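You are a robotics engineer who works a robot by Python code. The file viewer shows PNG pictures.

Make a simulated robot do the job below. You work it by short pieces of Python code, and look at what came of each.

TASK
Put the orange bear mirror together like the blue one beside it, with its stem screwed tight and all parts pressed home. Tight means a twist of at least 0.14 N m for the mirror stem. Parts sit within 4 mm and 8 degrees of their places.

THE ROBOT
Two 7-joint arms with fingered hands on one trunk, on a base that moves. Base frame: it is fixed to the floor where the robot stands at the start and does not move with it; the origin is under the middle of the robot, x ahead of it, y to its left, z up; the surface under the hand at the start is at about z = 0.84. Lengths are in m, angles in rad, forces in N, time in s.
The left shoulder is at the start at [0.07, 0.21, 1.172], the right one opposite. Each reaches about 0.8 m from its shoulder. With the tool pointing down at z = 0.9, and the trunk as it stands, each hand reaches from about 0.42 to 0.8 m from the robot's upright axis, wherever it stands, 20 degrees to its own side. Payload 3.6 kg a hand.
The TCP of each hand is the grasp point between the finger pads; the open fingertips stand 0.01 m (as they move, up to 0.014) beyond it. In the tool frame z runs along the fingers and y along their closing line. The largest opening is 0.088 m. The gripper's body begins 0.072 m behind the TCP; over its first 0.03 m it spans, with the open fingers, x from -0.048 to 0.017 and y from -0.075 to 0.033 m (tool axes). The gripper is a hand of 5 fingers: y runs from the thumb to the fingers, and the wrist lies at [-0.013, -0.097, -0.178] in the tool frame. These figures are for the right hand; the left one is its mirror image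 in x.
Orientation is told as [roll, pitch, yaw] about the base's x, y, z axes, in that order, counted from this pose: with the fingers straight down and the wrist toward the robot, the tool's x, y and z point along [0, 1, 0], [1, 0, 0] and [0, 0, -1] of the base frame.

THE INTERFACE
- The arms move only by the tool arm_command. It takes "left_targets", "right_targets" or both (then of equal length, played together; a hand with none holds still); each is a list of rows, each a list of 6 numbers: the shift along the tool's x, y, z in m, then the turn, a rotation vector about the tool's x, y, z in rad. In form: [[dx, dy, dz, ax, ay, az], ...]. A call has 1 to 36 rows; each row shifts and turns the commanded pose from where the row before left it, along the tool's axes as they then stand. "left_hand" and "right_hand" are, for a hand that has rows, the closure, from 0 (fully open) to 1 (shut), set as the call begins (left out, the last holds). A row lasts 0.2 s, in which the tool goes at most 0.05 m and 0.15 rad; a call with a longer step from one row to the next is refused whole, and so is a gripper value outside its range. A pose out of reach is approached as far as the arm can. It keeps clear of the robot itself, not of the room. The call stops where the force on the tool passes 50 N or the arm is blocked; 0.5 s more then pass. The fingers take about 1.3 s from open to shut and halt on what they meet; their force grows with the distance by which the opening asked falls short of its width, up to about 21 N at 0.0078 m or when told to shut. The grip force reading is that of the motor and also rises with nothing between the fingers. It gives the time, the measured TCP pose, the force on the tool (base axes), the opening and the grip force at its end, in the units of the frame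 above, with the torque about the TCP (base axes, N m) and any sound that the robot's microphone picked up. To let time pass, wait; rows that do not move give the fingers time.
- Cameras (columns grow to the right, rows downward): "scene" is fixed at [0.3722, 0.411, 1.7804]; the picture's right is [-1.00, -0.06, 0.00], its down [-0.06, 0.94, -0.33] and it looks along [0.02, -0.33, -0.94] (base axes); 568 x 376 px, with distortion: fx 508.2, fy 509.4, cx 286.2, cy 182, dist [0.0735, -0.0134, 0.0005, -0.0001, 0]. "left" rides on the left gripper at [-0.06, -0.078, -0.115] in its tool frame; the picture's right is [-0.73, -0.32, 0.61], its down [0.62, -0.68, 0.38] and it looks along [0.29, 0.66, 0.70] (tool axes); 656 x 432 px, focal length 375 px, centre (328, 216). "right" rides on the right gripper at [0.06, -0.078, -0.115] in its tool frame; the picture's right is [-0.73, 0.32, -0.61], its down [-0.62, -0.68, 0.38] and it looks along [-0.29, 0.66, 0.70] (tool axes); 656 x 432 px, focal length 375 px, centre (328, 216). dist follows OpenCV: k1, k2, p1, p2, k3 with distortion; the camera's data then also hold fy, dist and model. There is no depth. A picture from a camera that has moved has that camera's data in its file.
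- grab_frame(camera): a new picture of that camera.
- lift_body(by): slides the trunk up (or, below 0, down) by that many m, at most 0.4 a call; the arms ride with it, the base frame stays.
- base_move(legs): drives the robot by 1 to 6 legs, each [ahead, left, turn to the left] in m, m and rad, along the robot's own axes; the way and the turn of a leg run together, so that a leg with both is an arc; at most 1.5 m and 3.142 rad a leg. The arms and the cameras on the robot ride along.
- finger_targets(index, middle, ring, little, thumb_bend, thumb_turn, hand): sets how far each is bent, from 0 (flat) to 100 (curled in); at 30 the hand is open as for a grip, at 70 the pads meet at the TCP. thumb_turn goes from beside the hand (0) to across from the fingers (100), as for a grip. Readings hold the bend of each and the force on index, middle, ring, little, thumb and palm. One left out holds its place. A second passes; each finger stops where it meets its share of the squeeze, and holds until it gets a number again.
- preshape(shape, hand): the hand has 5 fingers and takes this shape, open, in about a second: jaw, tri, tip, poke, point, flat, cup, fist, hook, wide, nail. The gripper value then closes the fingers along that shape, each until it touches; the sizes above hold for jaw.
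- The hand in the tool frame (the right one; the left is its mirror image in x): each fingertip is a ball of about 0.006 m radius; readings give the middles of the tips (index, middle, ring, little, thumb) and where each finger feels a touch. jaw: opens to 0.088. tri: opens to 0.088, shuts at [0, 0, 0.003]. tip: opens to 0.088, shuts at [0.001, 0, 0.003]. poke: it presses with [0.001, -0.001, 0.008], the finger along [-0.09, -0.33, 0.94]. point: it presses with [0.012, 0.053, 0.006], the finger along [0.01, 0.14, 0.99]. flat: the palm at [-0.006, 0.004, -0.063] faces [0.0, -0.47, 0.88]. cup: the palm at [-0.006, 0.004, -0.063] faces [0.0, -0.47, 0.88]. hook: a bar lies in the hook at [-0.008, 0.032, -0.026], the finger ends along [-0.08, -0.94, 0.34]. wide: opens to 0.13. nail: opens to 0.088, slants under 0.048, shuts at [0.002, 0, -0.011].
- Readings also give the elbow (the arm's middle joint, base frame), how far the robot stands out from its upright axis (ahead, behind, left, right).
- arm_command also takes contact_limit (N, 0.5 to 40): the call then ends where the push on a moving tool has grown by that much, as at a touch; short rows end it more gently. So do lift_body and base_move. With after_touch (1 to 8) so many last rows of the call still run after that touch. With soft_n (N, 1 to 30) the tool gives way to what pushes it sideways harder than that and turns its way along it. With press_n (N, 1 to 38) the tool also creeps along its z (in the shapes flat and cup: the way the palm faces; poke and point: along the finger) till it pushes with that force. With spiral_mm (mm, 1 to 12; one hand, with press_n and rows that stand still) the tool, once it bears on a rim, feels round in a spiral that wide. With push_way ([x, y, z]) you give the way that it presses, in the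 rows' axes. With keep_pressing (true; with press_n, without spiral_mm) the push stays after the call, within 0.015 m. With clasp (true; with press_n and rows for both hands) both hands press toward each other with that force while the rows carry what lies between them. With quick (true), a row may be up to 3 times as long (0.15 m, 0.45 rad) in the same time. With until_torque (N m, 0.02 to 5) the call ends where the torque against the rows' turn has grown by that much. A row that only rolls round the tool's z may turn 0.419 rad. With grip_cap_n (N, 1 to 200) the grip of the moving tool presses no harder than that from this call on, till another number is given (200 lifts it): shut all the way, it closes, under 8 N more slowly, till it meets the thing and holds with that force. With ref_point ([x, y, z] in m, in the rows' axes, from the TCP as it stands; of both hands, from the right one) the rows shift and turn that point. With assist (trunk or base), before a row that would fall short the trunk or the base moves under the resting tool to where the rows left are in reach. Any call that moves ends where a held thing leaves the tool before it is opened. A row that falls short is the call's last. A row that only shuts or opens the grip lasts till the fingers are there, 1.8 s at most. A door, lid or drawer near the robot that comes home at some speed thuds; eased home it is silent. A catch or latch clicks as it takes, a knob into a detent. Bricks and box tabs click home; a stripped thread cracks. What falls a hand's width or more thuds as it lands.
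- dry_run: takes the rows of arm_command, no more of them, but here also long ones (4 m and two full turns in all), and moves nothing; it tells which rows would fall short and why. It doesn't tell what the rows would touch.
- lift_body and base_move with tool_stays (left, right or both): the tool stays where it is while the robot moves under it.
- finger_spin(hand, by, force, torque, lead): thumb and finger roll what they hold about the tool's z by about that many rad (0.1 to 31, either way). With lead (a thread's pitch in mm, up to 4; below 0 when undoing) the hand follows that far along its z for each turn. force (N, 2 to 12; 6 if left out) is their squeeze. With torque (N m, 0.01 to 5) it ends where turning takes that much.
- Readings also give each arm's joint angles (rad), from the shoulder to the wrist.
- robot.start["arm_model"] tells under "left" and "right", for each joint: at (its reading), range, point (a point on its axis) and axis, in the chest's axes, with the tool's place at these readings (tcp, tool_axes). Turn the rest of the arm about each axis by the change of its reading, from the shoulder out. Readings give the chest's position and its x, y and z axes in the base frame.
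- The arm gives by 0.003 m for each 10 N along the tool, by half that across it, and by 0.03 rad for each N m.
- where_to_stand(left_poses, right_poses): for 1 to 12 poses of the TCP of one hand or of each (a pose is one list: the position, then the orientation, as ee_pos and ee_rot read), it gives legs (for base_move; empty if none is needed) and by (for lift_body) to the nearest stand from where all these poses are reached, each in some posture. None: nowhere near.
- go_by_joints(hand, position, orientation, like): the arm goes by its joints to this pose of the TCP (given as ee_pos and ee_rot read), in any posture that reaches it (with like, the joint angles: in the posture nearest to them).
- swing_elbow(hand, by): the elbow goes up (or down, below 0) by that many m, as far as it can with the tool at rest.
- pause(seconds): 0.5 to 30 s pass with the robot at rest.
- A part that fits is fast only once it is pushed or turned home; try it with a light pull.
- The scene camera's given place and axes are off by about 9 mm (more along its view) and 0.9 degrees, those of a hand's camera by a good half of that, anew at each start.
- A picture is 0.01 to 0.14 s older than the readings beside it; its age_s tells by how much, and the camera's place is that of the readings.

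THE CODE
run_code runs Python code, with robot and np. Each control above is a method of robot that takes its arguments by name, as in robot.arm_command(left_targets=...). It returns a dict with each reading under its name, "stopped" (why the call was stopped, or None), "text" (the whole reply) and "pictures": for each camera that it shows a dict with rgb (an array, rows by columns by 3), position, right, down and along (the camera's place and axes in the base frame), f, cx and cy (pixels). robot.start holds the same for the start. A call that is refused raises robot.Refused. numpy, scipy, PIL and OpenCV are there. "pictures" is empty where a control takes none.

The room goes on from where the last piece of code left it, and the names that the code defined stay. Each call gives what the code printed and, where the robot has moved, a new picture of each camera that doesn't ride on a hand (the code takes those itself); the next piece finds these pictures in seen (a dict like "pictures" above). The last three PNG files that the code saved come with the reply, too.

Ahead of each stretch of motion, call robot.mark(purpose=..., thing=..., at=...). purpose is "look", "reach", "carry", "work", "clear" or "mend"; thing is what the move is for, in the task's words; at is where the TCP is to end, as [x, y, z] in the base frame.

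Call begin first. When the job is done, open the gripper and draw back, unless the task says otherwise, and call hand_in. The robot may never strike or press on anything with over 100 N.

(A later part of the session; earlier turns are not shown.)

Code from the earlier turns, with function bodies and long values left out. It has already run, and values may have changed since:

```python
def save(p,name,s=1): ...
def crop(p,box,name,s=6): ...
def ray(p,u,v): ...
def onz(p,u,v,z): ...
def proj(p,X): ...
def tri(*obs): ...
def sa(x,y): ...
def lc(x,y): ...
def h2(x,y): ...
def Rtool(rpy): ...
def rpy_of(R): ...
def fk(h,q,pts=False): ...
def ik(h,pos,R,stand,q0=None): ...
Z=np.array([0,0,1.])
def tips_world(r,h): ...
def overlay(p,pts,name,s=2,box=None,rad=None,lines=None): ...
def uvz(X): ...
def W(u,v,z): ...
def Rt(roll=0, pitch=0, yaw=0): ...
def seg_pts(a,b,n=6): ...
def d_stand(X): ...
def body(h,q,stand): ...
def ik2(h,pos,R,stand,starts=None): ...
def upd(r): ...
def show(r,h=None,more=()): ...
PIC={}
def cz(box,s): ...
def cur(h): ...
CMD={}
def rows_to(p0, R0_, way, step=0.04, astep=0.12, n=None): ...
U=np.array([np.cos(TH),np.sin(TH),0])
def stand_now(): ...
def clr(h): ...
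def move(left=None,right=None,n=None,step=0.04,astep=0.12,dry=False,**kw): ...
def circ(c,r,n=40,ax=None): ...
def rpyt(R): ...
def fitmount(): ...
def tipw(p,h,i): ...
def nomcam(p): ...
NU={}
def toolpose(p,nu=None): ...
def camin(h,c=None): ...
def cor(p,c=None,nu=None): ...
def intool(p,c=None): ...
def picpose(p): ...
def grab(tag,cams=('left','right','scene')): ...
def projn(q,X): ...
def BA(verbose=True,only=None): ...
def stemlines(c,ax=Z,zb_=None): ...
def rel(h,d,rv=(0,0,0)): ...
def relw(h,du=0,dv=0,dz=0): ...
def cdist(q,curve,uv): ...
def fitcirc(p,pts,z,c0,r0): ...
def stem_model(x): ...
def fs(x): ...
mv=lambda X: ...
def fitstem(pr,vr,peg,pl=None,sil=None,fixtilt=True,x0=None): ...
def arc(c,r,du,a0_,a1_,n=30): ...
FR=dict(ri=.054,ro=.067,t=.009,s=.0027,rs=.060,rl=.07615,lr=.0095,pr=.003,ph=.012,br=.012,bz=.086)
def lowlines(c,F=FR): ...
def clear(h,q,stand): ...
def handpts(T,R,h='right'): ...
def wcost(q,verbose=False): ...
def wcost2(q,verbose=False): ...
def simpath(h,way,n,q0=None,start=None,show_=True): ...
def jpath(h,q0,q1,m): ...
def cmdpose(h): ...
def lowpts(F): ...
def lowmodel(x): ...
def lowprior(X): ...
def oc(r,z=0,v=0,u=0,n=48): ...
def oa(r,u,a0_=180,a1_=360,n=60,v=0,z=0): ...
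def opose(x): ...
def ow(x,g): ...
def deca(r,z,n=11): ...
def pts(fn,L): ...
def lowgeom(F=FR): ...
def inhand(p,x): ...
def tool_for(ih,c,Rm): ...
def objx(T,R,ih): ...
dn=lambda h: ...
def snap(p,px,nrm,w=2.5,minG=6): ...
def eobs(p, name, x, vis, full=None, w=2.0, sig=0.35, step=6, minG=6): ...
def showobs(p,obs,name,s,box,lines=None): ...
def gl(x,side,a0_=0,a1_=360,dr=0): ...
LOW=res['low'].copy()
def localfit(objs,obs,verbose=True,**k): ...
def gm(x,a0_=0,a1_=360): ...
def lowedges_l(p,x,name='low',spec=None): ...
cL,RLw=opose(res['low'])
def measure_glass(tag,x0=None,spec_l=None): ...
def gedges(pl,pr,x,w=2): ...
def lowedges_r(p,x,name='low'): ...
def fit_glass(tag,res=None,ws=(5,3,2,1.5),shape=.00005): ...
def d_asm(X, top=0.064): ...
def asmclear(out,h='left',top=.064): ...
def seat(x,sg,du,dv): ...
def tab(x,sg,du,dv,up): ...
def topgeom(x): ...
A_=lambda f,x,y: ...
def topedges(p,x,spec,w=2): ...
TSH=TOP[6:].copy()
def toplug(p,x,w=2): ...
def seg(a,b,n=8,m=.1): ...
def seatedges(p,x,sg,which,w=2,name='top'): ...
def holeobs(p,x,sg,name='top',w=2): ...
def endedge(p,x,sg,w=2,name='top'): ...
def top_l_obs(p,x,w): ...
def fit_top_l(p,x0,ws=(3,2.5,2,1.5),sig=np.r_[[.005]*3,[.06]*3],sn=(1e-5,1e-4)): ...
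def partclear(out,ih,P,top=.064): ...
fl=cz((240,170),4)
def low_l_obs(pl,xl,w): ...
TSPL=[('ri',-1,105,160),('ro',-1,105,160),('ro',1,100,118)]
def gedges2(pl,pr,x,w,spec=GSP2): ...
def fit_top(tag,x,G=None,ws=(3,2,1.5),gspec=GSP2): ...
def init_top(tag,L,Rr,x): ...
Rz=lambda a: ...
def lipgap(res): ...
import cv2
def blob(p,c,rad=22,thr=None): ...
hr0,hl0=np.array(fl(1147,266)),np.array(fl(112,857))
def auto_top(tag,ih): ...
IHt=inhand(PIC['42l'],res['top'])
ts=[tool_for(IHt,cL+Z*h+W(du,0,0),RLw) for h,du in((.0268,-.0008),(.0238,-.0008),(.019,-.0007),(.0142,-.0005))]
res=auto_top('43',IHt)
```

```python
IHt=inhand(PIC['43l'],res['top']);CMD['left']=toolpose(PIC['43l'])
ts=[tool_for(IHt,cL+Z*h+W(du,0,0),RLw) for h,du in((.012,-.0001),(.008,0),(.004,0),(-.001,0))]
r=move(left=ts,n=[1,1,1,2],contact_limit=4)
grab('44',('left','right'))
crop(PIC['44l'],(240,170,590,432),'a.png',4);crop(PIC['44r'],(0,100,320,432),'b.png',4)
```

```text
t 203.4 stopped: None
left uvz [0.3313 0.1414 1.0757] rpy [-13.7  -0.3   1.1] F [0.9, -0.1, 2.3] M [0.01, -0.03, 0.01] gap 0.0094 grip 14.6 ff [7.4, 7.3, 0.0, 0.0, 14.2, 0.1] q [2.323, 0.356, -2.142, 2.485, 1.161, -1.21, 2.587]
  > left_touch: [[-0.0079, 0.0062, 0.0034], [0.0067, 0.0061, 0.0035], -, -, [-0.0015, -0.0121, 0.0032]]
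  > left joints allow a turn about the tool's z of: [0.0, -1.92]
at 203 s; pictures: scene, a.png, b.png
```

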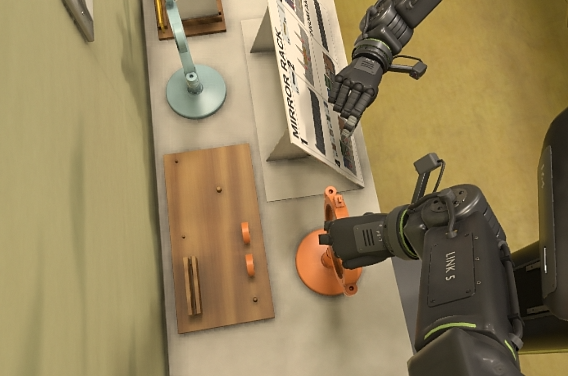

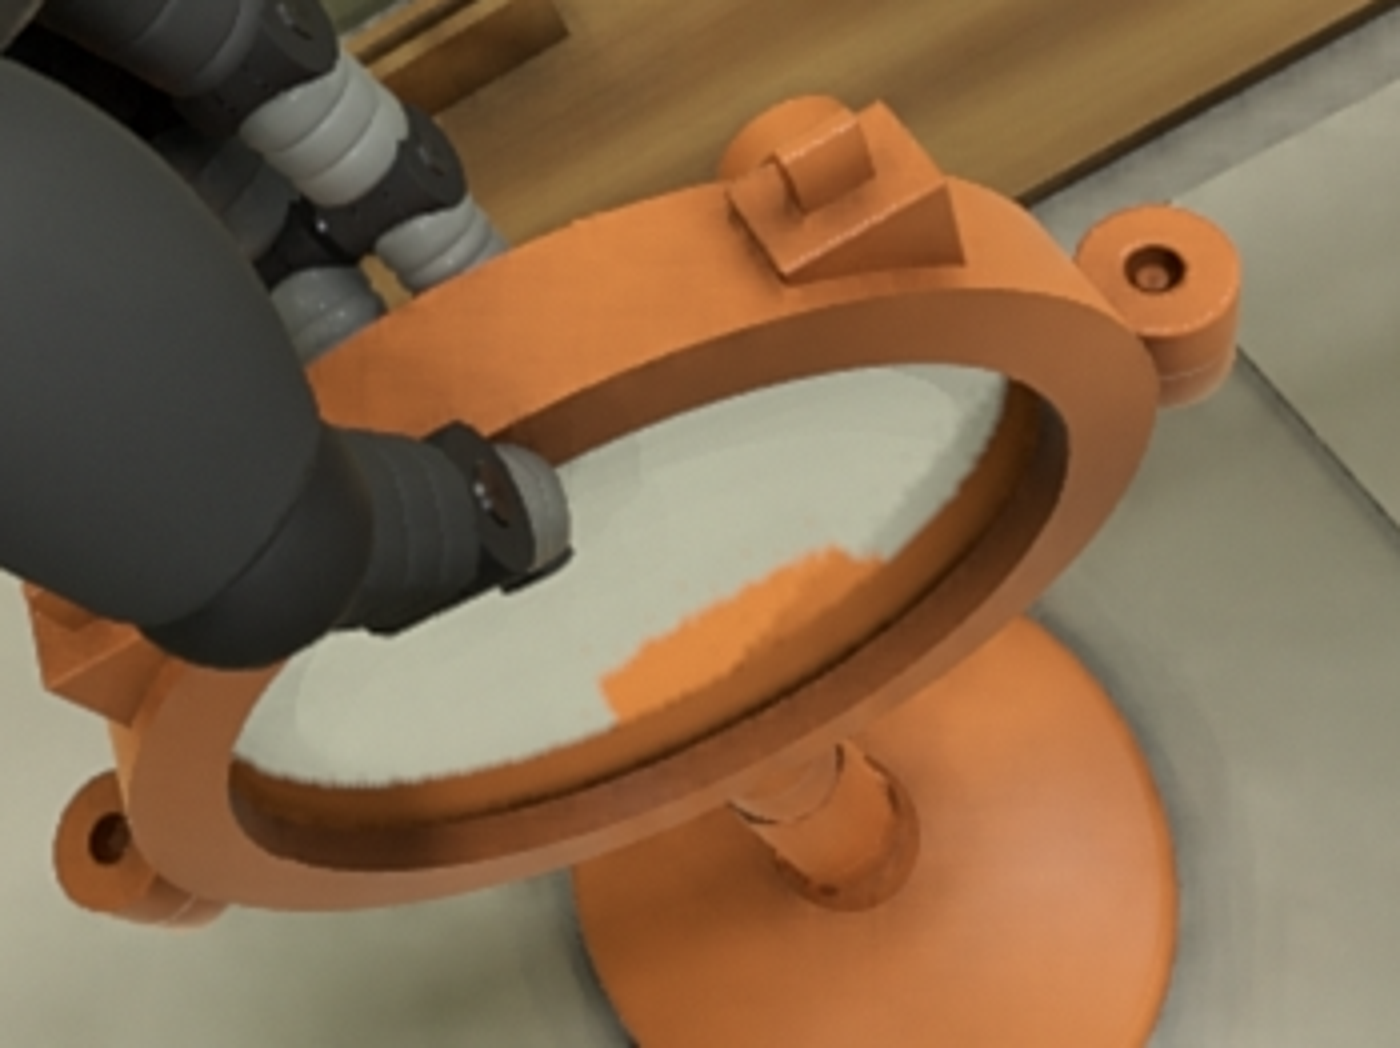

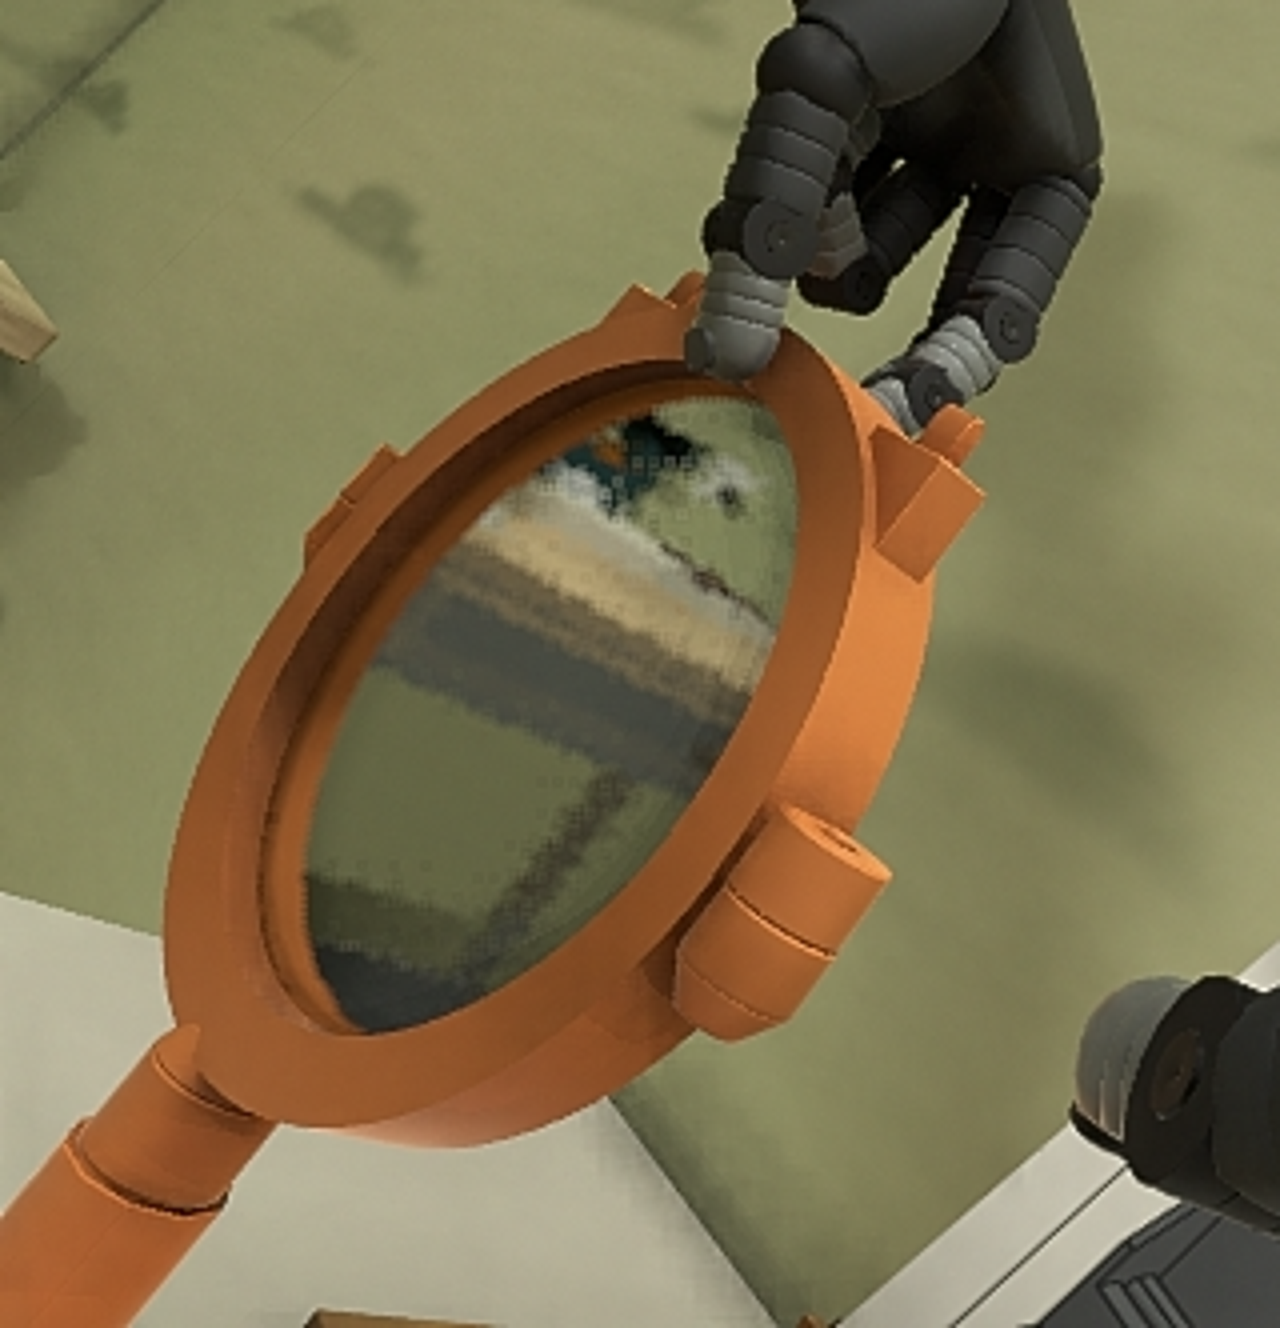

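```python
robot.mark(purpose="work",thing="top frame half",at=list(map(float,CMD['left'][0])))
r=robot.arm_command(left_targets=[[0]*6]*7,press_n=10,push_way=dn('left'));show(r,'left');CMD['left']=cur('left')
grab('45',('left','right'))
crop(PIC['45l'],(240,170,590,432),'a.png',4);crop(PIC['45r'],(0,100,320,432),'b.png',4)
```

```text
t 204.9 stopped: None
left uvz [0.3312 0.1421 1.0741] rpy [-13.8  -0.3   1.1] F [1.3, 0.9, 9.3] M [0.02, -0.01, -0.01] gap 0.0103 grip 14.6 ff [8.0, 8.6, 0.0, 0.1, 15.2, 0.0] q [2.318, 0.358, -2.145, 2.484, 1.154, -1.21, 2.588]
  > left_mean force: [1.39, 0.59, 7.84]
  > left_touch: [[-0.0084, 0.0057, 0.0032], [0.0068, 0.0073, 0.003], -, -, [0.0, -0.012, 0.0025]]
  > right_mean force: [-0.01, 0.3, -0.27]
  > left joints allow a turn about the tool's z of: [0.0, -1.92]
  > heard: snap
at 205 s; pictures: scene, a.png, b.png
```

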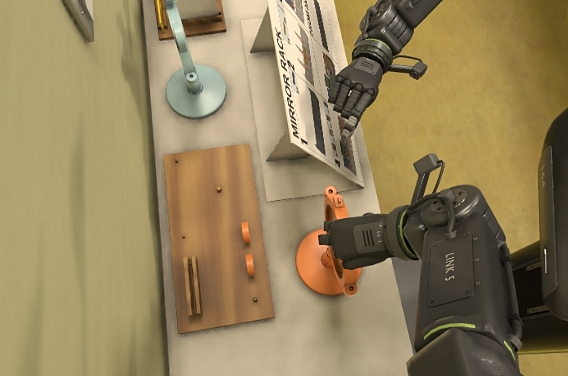

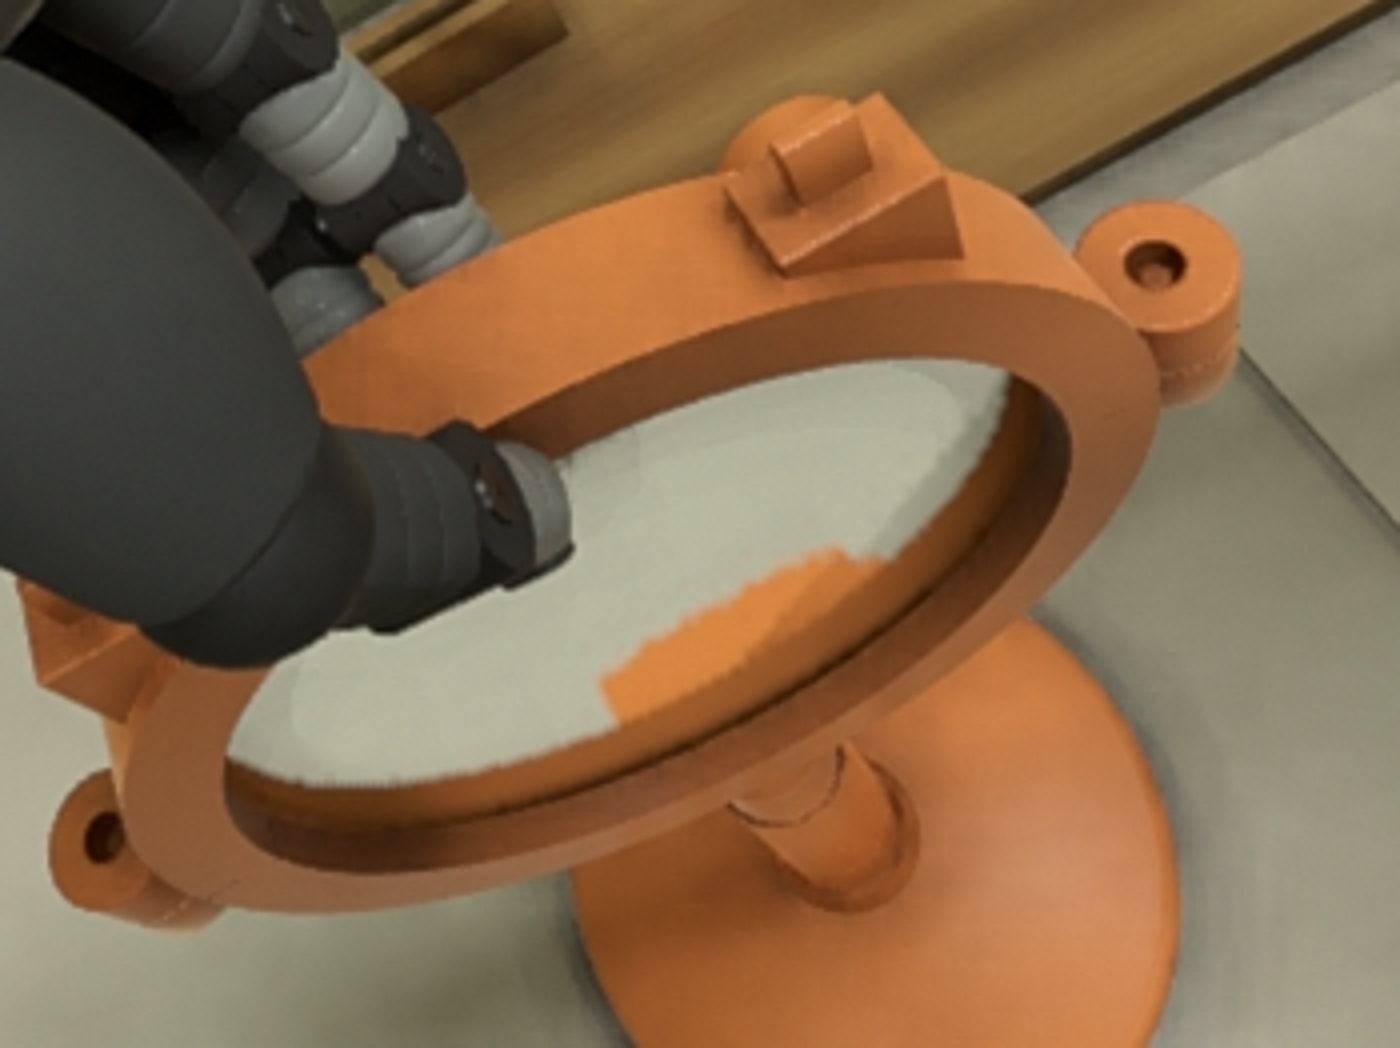

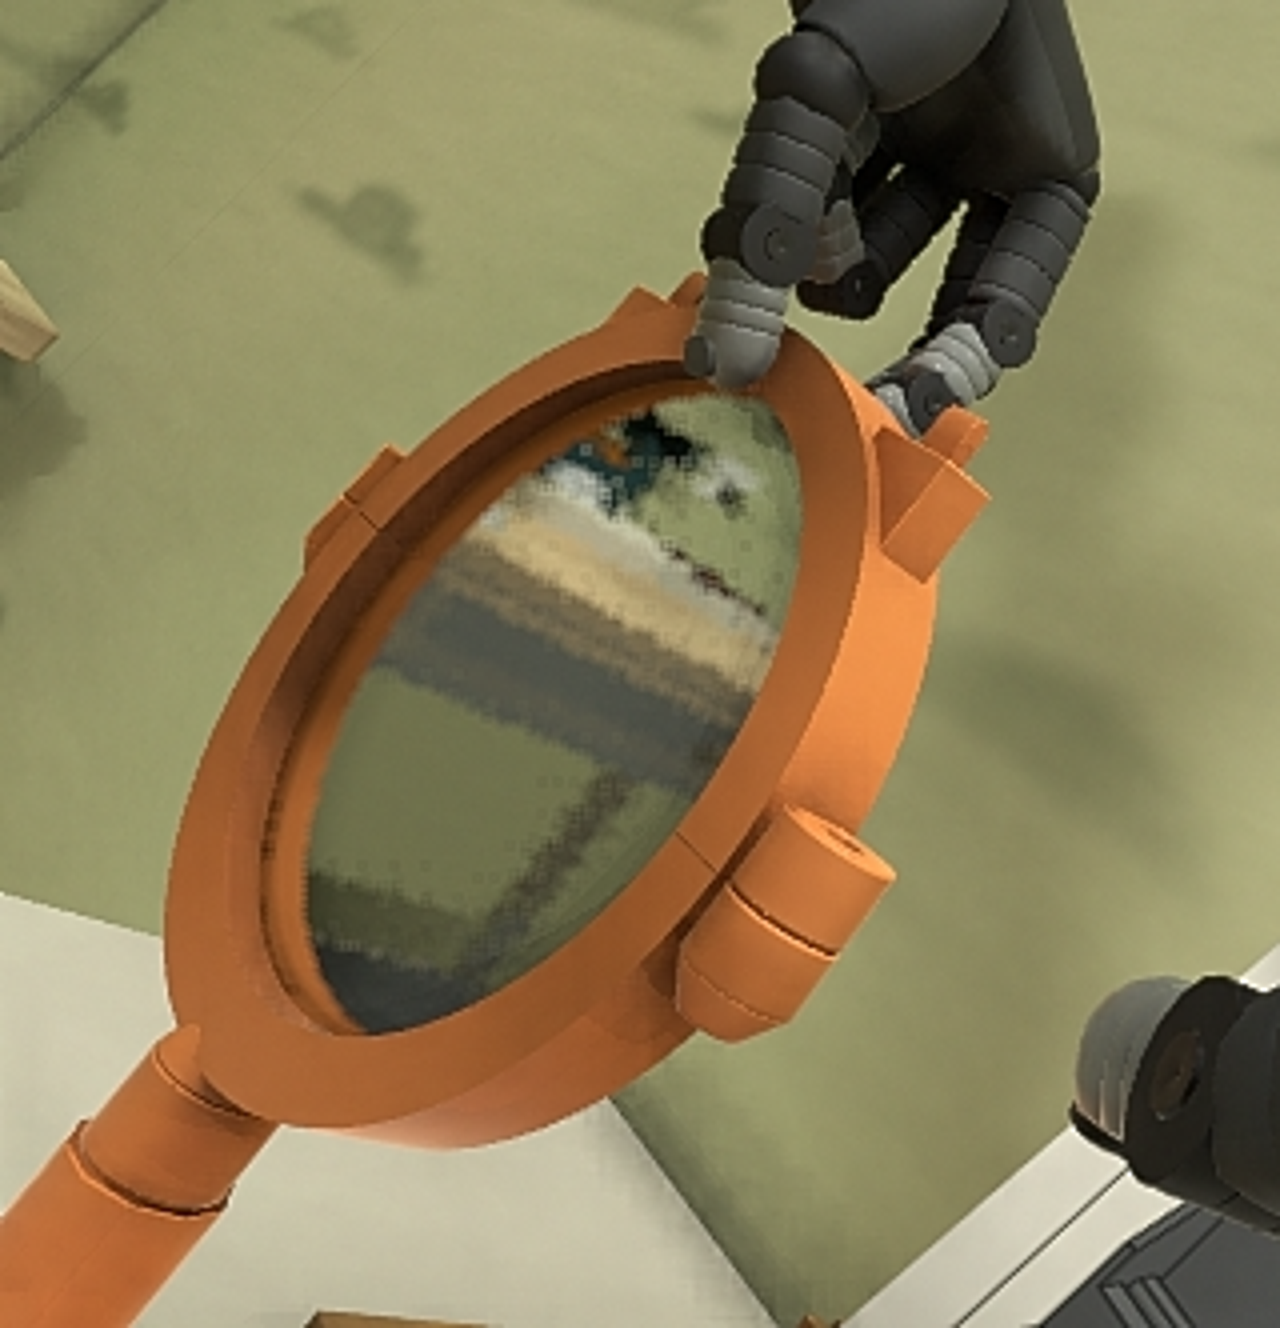

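```python
def where(X,tags=None):
    for t,p in PIC.items():
        if t[-1]=='s' or (tags and t not in tags): continue
        q=cor(p);d=X-q['position']
        if d@q['along']<=0: continue
        c=projn(q,X)[0]
        if 20<c[0]<636 and 20<c[1]<412: print(t,c.round(0),round(np.linalg.norm(d),3),uvz(-d/np.linalg.norm(d)).round(2))
print('ear');where(W(0.474,0.067,0.865))
print('blue ear');where(W(0.54,-0.187,1.09))
crop(PIC['29l'],(405,120,540,215),'a.png',10)
```

```text
ear
1r [112. 404.] 0.458 [-0.06  0.18  0.98]
2l [275. 133.] 0.462 [-0.46  0.73  0.51]
2r [338. 399.] 0.313 [-0.19  0.61  0.77]
3l [138. 143.] 0.383 [-0.67  0.69  0.27]
3r [460. 399.] 0.245 [-0.22  0.79  0.57]
4r [460. 396.] 0.239 [-0.22  0.79  0.57]
5l [127. 138.] 0.379 [-0.68  0.69  0.23]
5r [460. 396.] 0.239 [-0.22  0.79  0.57]
6l [133. 141.] 0.38 [-0.68  0.69  0.23]
6r [407. 239.] 0.299 [-0.71  0.41  0.57]
7l [134. 140.] 0.381 [-0.68  0.7   0.23]
7r [415. 230.] 0.295 [-0.73  0.4   0.55]
8l [134. 143.] 0.38 [-0.68  0.69  0.23]
8r [423. 225.] 0.29 [-0.74  0.41  0.53]
9l [132. 141.] 0.38 [-0.68  0.69  0.23]
9r [423. 224.] 0.29 [-0.75  0.41  0.53]
10l [132. 142.] 0.382 [-0.68  0.69  0.23]
10r [208.  23.] 0.251 [-0.51  0.63  0.58]
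11l [133. 142.] 0.382 [-0.68  0.7   0.22]
11r [436. 233.] 0.294 [-0.77  0.38  0.51]
12r [435. 238.] 0.293 [-0.76  0.39  0.52]
13r [395. 174.] 0.289 [-0.71  0.47  0.53]
13l [139. 145.] 0.382 [-0.68  0.7   0.21]
13bl [139. 145.] 0.382 [-0.68  0.7   0.21]
13br [395. 174.] 0.289 [-0.71  0.47  0.53]
14l [467. 134.] 0.356 [-0.46  0.44  0.77]
18l [397. 112.] 0.327 [-0.66  0.11  0.74]
19l [401. 119.] 0.321 [-0.7   0.12  0.71]
20l [394. 106.] 0.308 [-0.72  0.13  0.68]
21l [396. 105.] 0.307 [-0.72  0.13  0.68]
22l [432. 168.] 0.356 [-0.59  0.11  0.8 ]
26l [477. 185.] 0.412 [-0.54  0.04  0.84]
27l [518. 172.] 0.4 [-0.54  0.02  0.84]
28l [511. 167.] 0.397 [-0.54  0.01  0.84]
29l [500. 152.] 0.373 [-0.58  0.01  0.82]
35l [442. 236.] 0.445 [-0.51  0.12  0.85]
36l [460. 212.] 0.431 [-0.51  0.09  0.85]
36bl [460. 211.] 0.43 [-0.52  0.09  0.85]
37l [445. 222.] 0.434 [-0.53  0.12  0.84]
38l [436. 225.] 0.428 [-0.54  0.14  0.83]
39l [426. 228.] 0.423 [-0.55  0.14  0.82]
40l [428. 225.] 0.433 [-0.53  0.14  0.84]
41l [457. 223.] 0.43 [-0.52  0.09  0.85]
41p0l [457. 223.] 0.43 [-0.52  0.09  0.85]
41p1l [457. 223.] 0.43 [-0.52  0.09  0.85]
41p2l [457. 223.] 0.43 [-0.52  0.09  0.85]
41p3l [457. 223.] 0.43 [-0.52  0.09  0.85]
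42l [456. 223.] 0.431 [-0.52  0.09  0.85]
43l [444. 219.] 0.422 [-0.54  0.11  0.84]
44l [440. 211.] 0.408 [-0.56  0.12  0.82]
45l [439. 212.] 0.409 [-0.55  0.12  0.82]
blue ear
1r [464. 358.] 0.414 [-0.23  0.81  0.54]
0r [369. 388.] 0.229 [-0.2   0.66  0.72]
at 205 s; pictures: a.png
```

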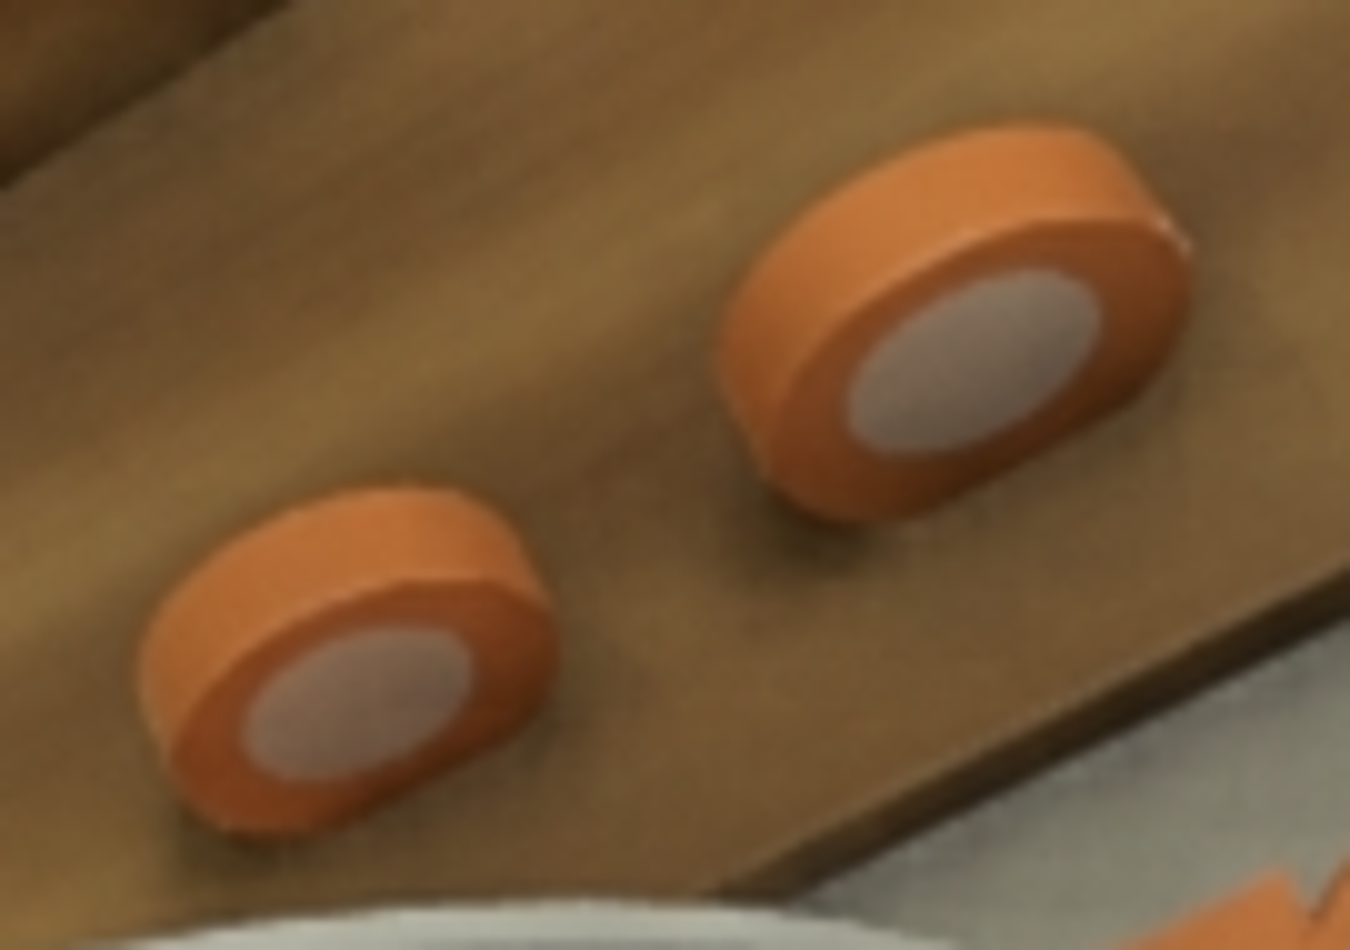

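```python
crop(PIC['0r'],(200,280,560,432),'b.png',4);crop(PIC['1r'],(380,290,560,432),'c.png',6)
crop(PIC['21l'],(290,60,440,200),'a.png',8)
```

```text
at 205 s; pictures: b.png, c.png, a.png
```

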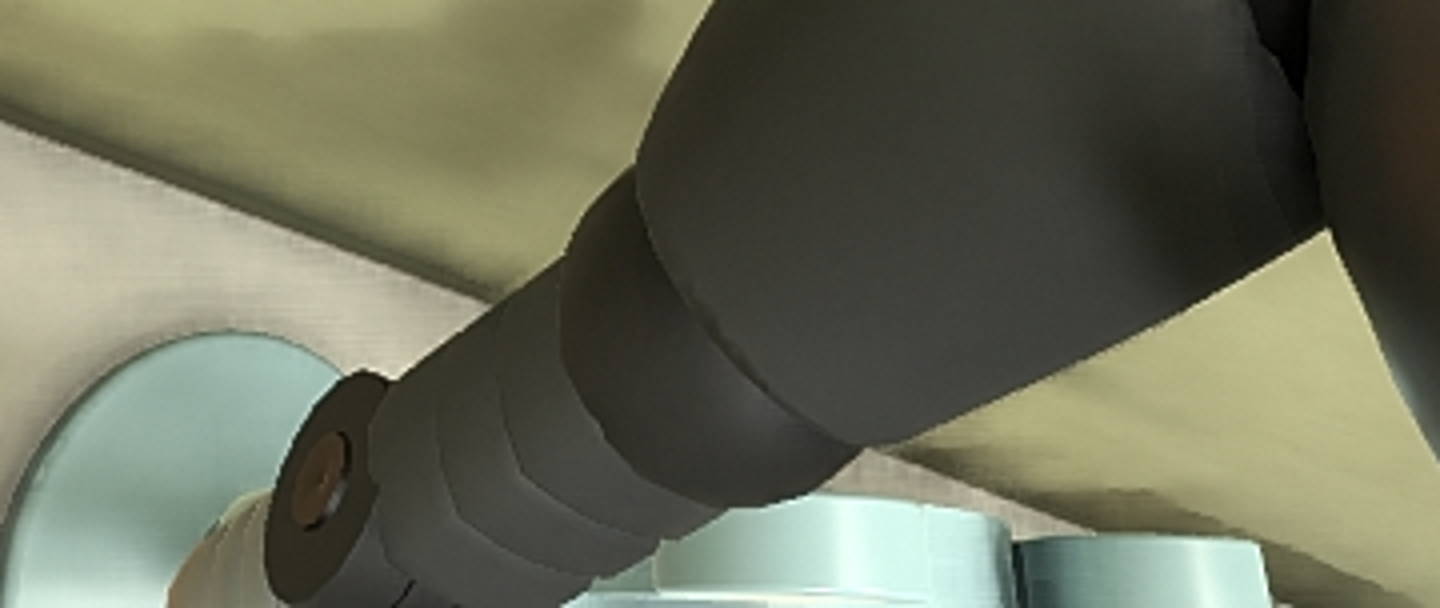

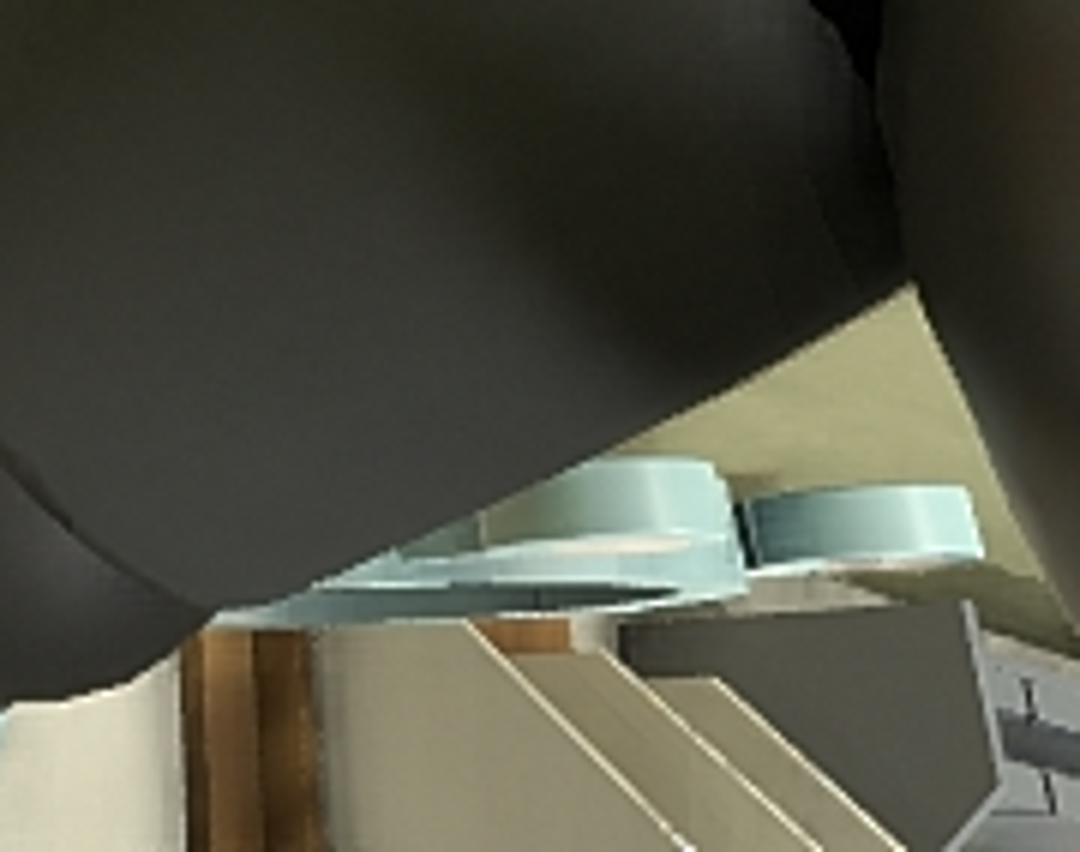

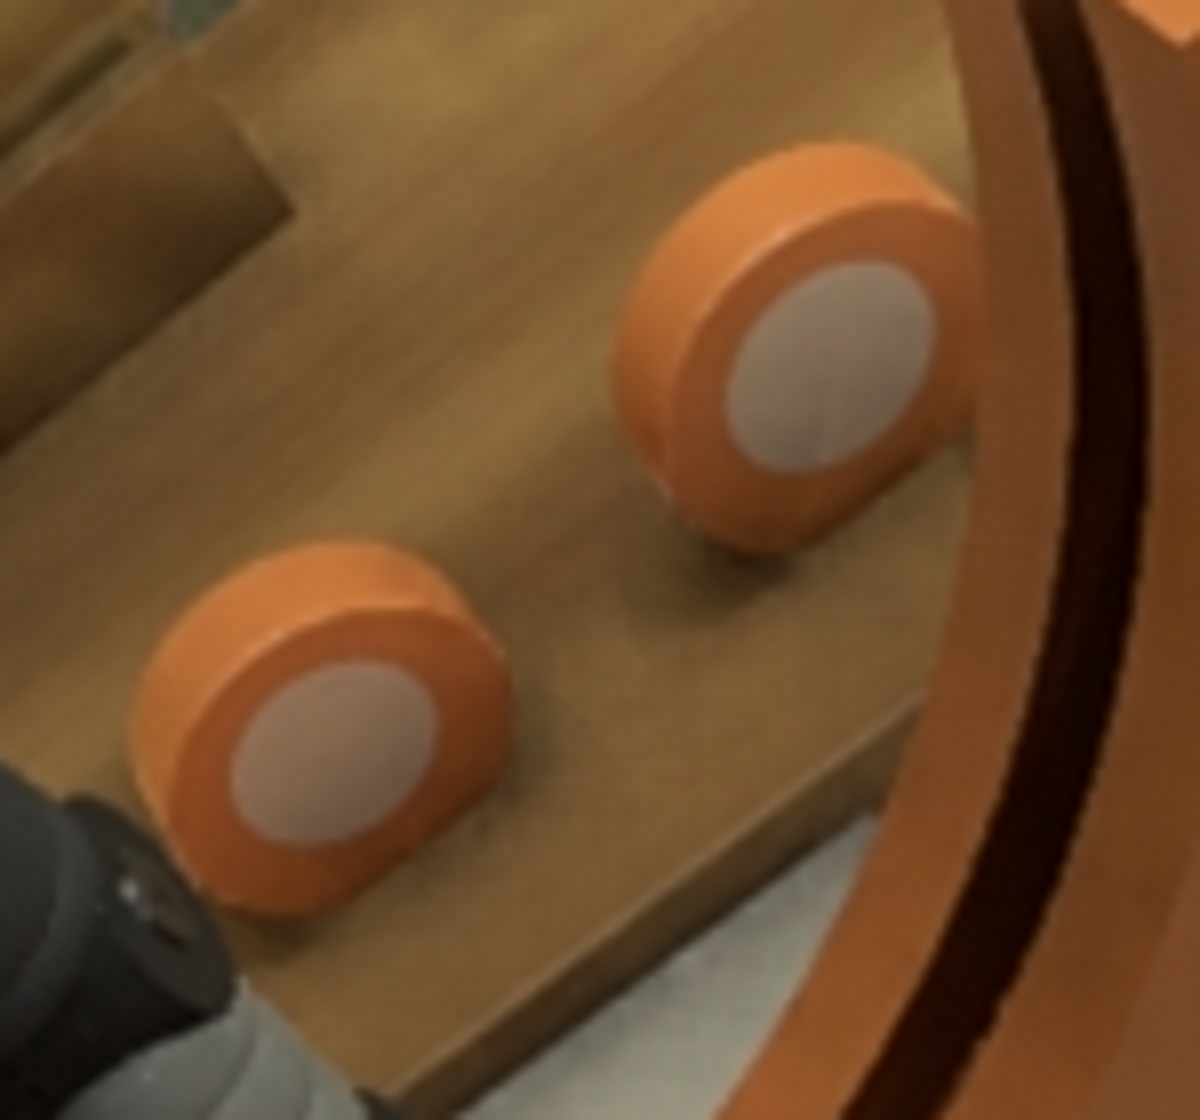

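```python
# ear: origin middle of flat foot; x[6:]=Re,te,hc,rl,hl
def er(x,side,a0_=None,a1_=None):
    a=np.degrees(np.arcsin(min(1,x[8]/x[6])))
    return oa(x[6],side*x[7],-a if a0_ is None else a0_,180+a if a1_ is None else a1_,60,z=x[8])
def el(x,a0_=0,a1_=360): return oa(x[9],-x[7]-.0002,a0_,a1_,60,z=x[10])
def efoot(x,side=-1,k=1): w=k*np.sqrt(max(1e-8,x[6]**2-x[8]**2)); return np.array([[side*x[7],w,0],[side*x[7],0,0],[side*x[7],-w,0]])
def eargeom(x): return [er(x,-1),er(x,1),el(x),efoot(x,-1),efoot(x,1)]
def earobs(p,name,x,spec,w=2):
    o=[]
    for k,a,b in spec:
        if k=='f': o+=eobs(p,name,x,er(x,-1,a,b),lambda x:er(x,-1,-70,250),w=w,step=3)
        if k=='b': o+=eobs(p,name,x,er(x,1,a,b),lambda x:er(x,1,-70,250),w=w,step=3)
        if k=='l': o+=eobs(p,name,x,el(x,a,b),el,w=w,step=3)
        if k=='foot': F=efoot(x,-1,.85);o+=eobs(p,name,x,seg(F[0],F[2],m=0),lambda x:efoot(x,-1,2),w=w,step=3)
    return o
ES0=np.array([.020,.0058,.0155,.012,.017])
f29=cz((405,120),10);f21=cz((290,60),8)
ep={'R':W(0.474,0.067,0.849),'L':W(0.474,0.127,0.849),'R0':W(0.477,0.067,0.849),'L0':W(0.477,0.127,0.849)}
X={k:np.r_[v,0,0,0,ES0] for k,v in ep.items()}
lc=lambda x:np.array([-x[7],0,x[10]])
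ob=[(PIC['29l'],'R',lc,A_(f29,974,361),.3),(PIC['29l'],'L',lc,A_(f29,358,703),.3),(PIC['21l'],'R0',lc,A_(f21,831,367),.3),(PIC['21l'],'L0',lc,A_(f21,335,753),.3)]
fs=cz((150,130),6)
ob+=[(PIC['29s'],'R',lambda x:np.array([0,0,x[8]+x[6]]),A_(fs,571,596),1.5),(PIC['29s'],'L',lambda x:np.array([0,0,x[8]+x[6]]),A_(fs,597,790),1.5)]
same=lambda d:np.concatenate([(d[k][6:]-d['R'][6:])/.00002 for k in('L','R0','L0')])
sgE=np.r_[.01,.01,.0005,.002,.002,.03,[.003]*5]
rr,_,_=localfit({k:(np.r_[ep[k],0,0,0,ES0],np.r_[sgE[:6],[1e-5]*5]) for k in X},ob,sn=(.001,.002),verbose=False)
for w in(3,2.5,2,1.5):
    oe=list(ob[4:])
    for k,t in(('R','29l'),('L','29l'),('R0','21l'),('L0','21l')):
        sp=[('l',0,360),('b',30,130),('f',20,110),('f',-45,-5),('foot',0,0)]+([('f',175,225)] if k!='R0' else [])
        oe+=earobs(PIC[t],k,rr[k],sp,w)
    rr,_,_=localfit({k:(np.r_[ep[k],0,0,0,ES0],sgE) for k in X},oe,extra=same,sn=(.001,.002),verbose=w<2)
showobs(PIC['29l'],oe,'a.png',10,(405,120,540,215),[ow(rr[k],g) for k in'RL' for g in eargeom(rr[k])])
showobs(PIC['21l'],oe,'b.png',8,(290,60,440,200),[ow(rr[k],g) for k in('R0','L0') for g in eargeom(rr[k])])
showobs(PIC['29s'],oe,'c.png',12,(225,205,275,290),[ow(rr[k],g) for k in'RL' for g in eargeom(rr[k])])
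EAR={k:rr[k].copy() for k in 'RL'};ES=rr['R'][6:].copy()
```

```text
cost 13.4
29s:0.1 29s:0.4 29l:0.1 29l:0.1 29l:0.1 29l:0.1 29l:0.0 29l:0.2 29l:0.2 29l:0.1 29l:0.2 29l:0.3 29l:0.1 29l:0.1 21l:0.1 21l:0.1 21l:0.3 21l:0.1 21l:0.1 21l:0.1 21l:0.1 21l:0.5 21l:0.3 21l:0.1 21l:0.2
R [0.4743 0.0665 0.8489] [ 0.   -0.01 -0.36] [0.0185 0.0059 0.0159 0.011  0.0184] sd [1.14 0.99 0.49] [0.11 0.11 0.67]
L [0.4745 0.1265 0.8491] [-0.    0.01 -0.59] [0.0185 0.0059 0.0159 0.011  0.0184] sd [1.12 1.03 0.49] [0.11 0.11 0.75]
R0 [0.4769 0.0691 0.8489] [-0.   -0.01  0.11] [0.0185 0.0059 0.0159 0.011  0.0184] sd [1.39 1.06 0.47] [0.11 0.11 0.92]
L0 [0.4773 0.1288 0.8491] [ 0.   -0.01 -0.86] [0.0185 0.0059 0.0159 0.011  0.0184] sd [1.33 1.09 0.47] [0.11 0.11 0.8 ]
nu {'21l': [-0.0, 0.1, -1.4, -0.0, 0.2, 0.0], '29l': [0.1, -1.0, 0.6, -0.1, -0.0, -0.0], '29s': [-0.0, 0.1, -0.0, 0.0, 0.0, 0.0]}
at 205 s; pictures: a.png, b.png, c.png
```

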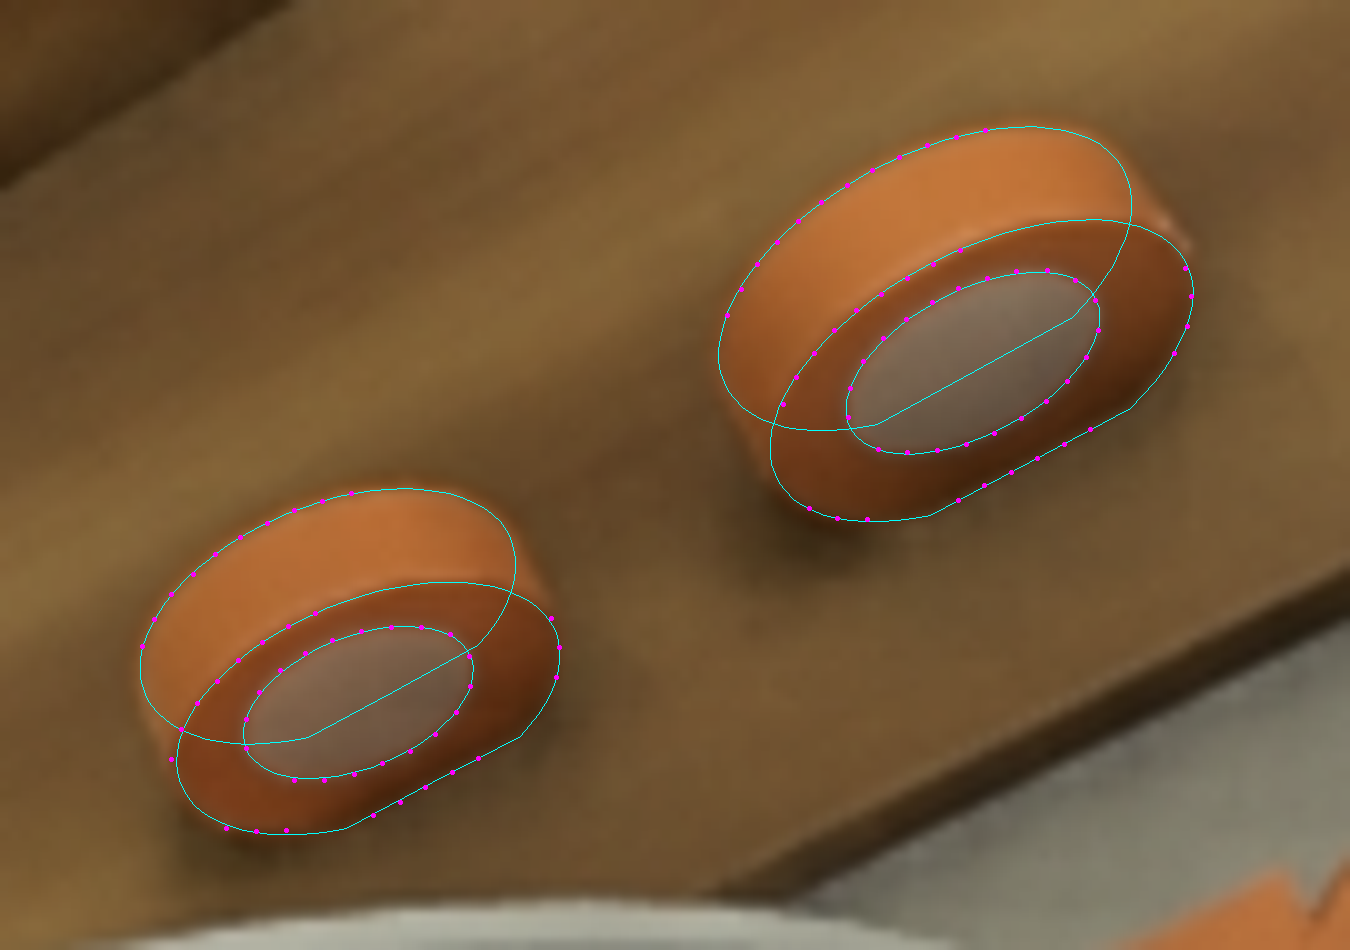

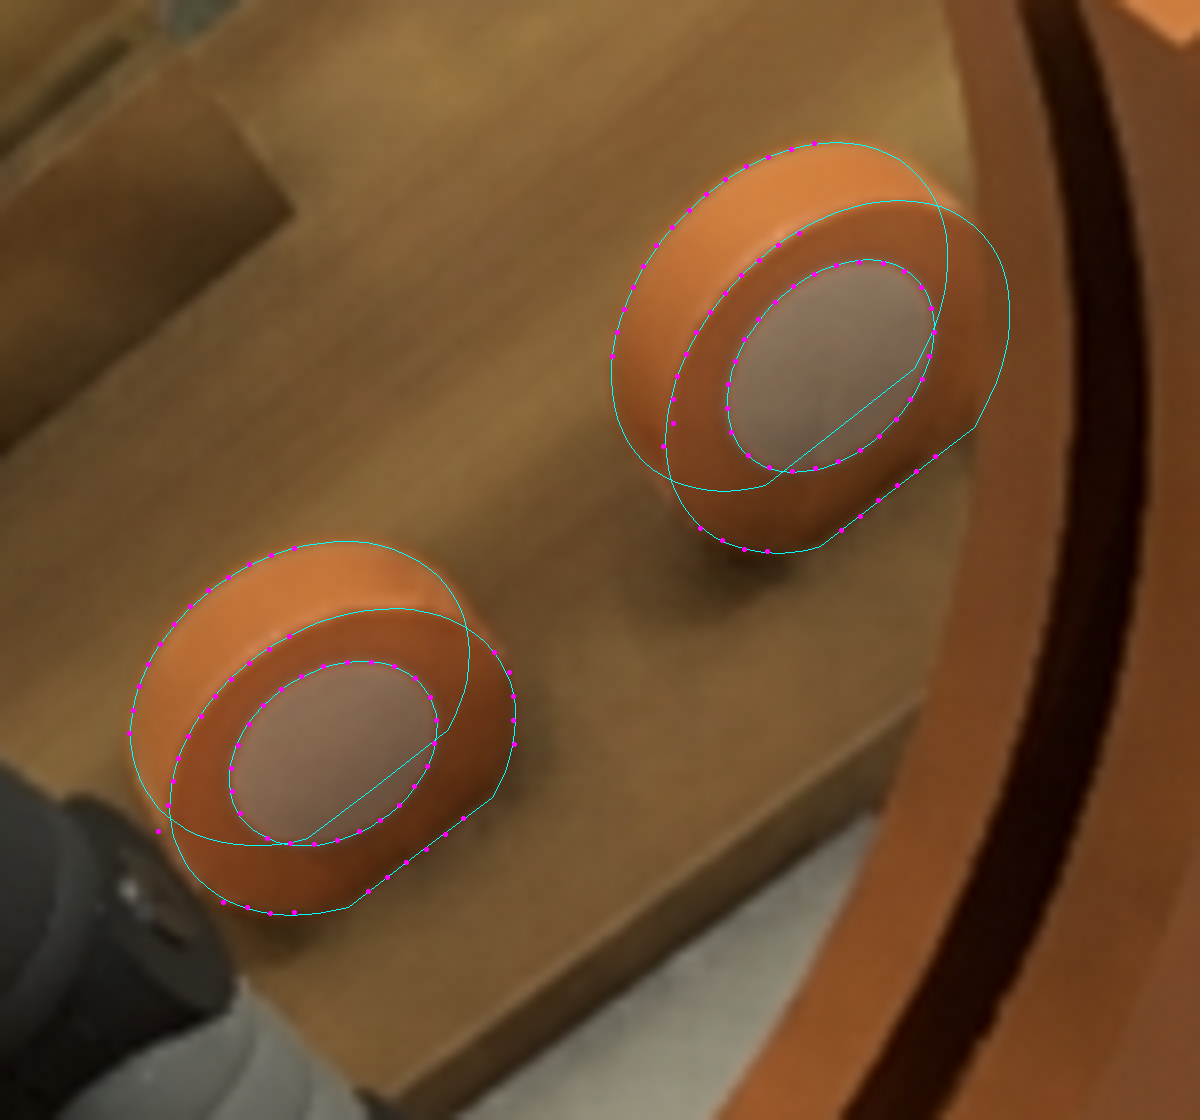

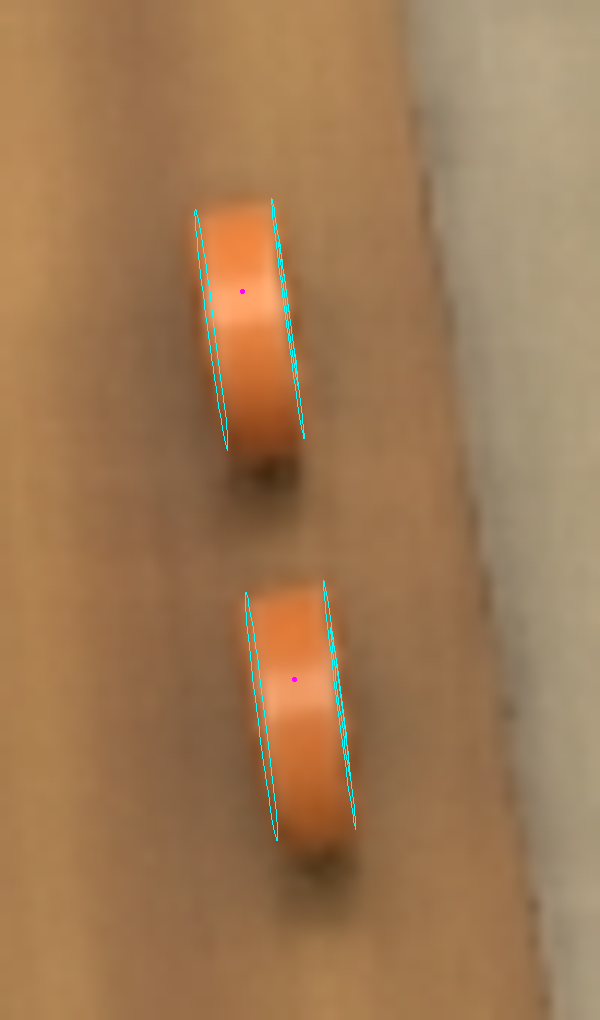

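```python
def armlines(p,rads=((5,.045),(5,.058),(6,.04))):
    s=p['st'];q=np.array(s['left_joint angles']);stn=stand_now()
    T,RT,pp,pl=body('left',q,stn);c=cor(p)['position'];L=[np.array([pp[3],pp[5]]),np.array([pp[5],pp[6],T])]
    def circ(X,r):
        d=X-c;d/=np.linalg.norm(d);a=np.cross(d,Z+.1*U);a/=np.linalg.norm(a);b=np.cross(d,a);t=np.linspace(0,2*np.pi,49)[:,None];return X+r*(a*np.cos(t)+b*np.sin(t))
    L+=[circ(pp[i],r) for i,r in rads]
    for k in(.25,.5): L.append(circ(pp[5]+(pp[3]-pp[5])*k,.04))
    return L
showobs(PIC['30r'],[],'a.png',2,(0,0,656,432),armlines(PIC['30r']))
showobs(PIC['30s'],[],'b.png',4,(130,90,400,376),armlines(PIC['30s']))
showobs(PIC['35s'],[],'c.png',4,(300,120,568,376),armlines(PIC['35s']))
```

```text
at 205 s; pictures: a.png, b.png, c.png
```

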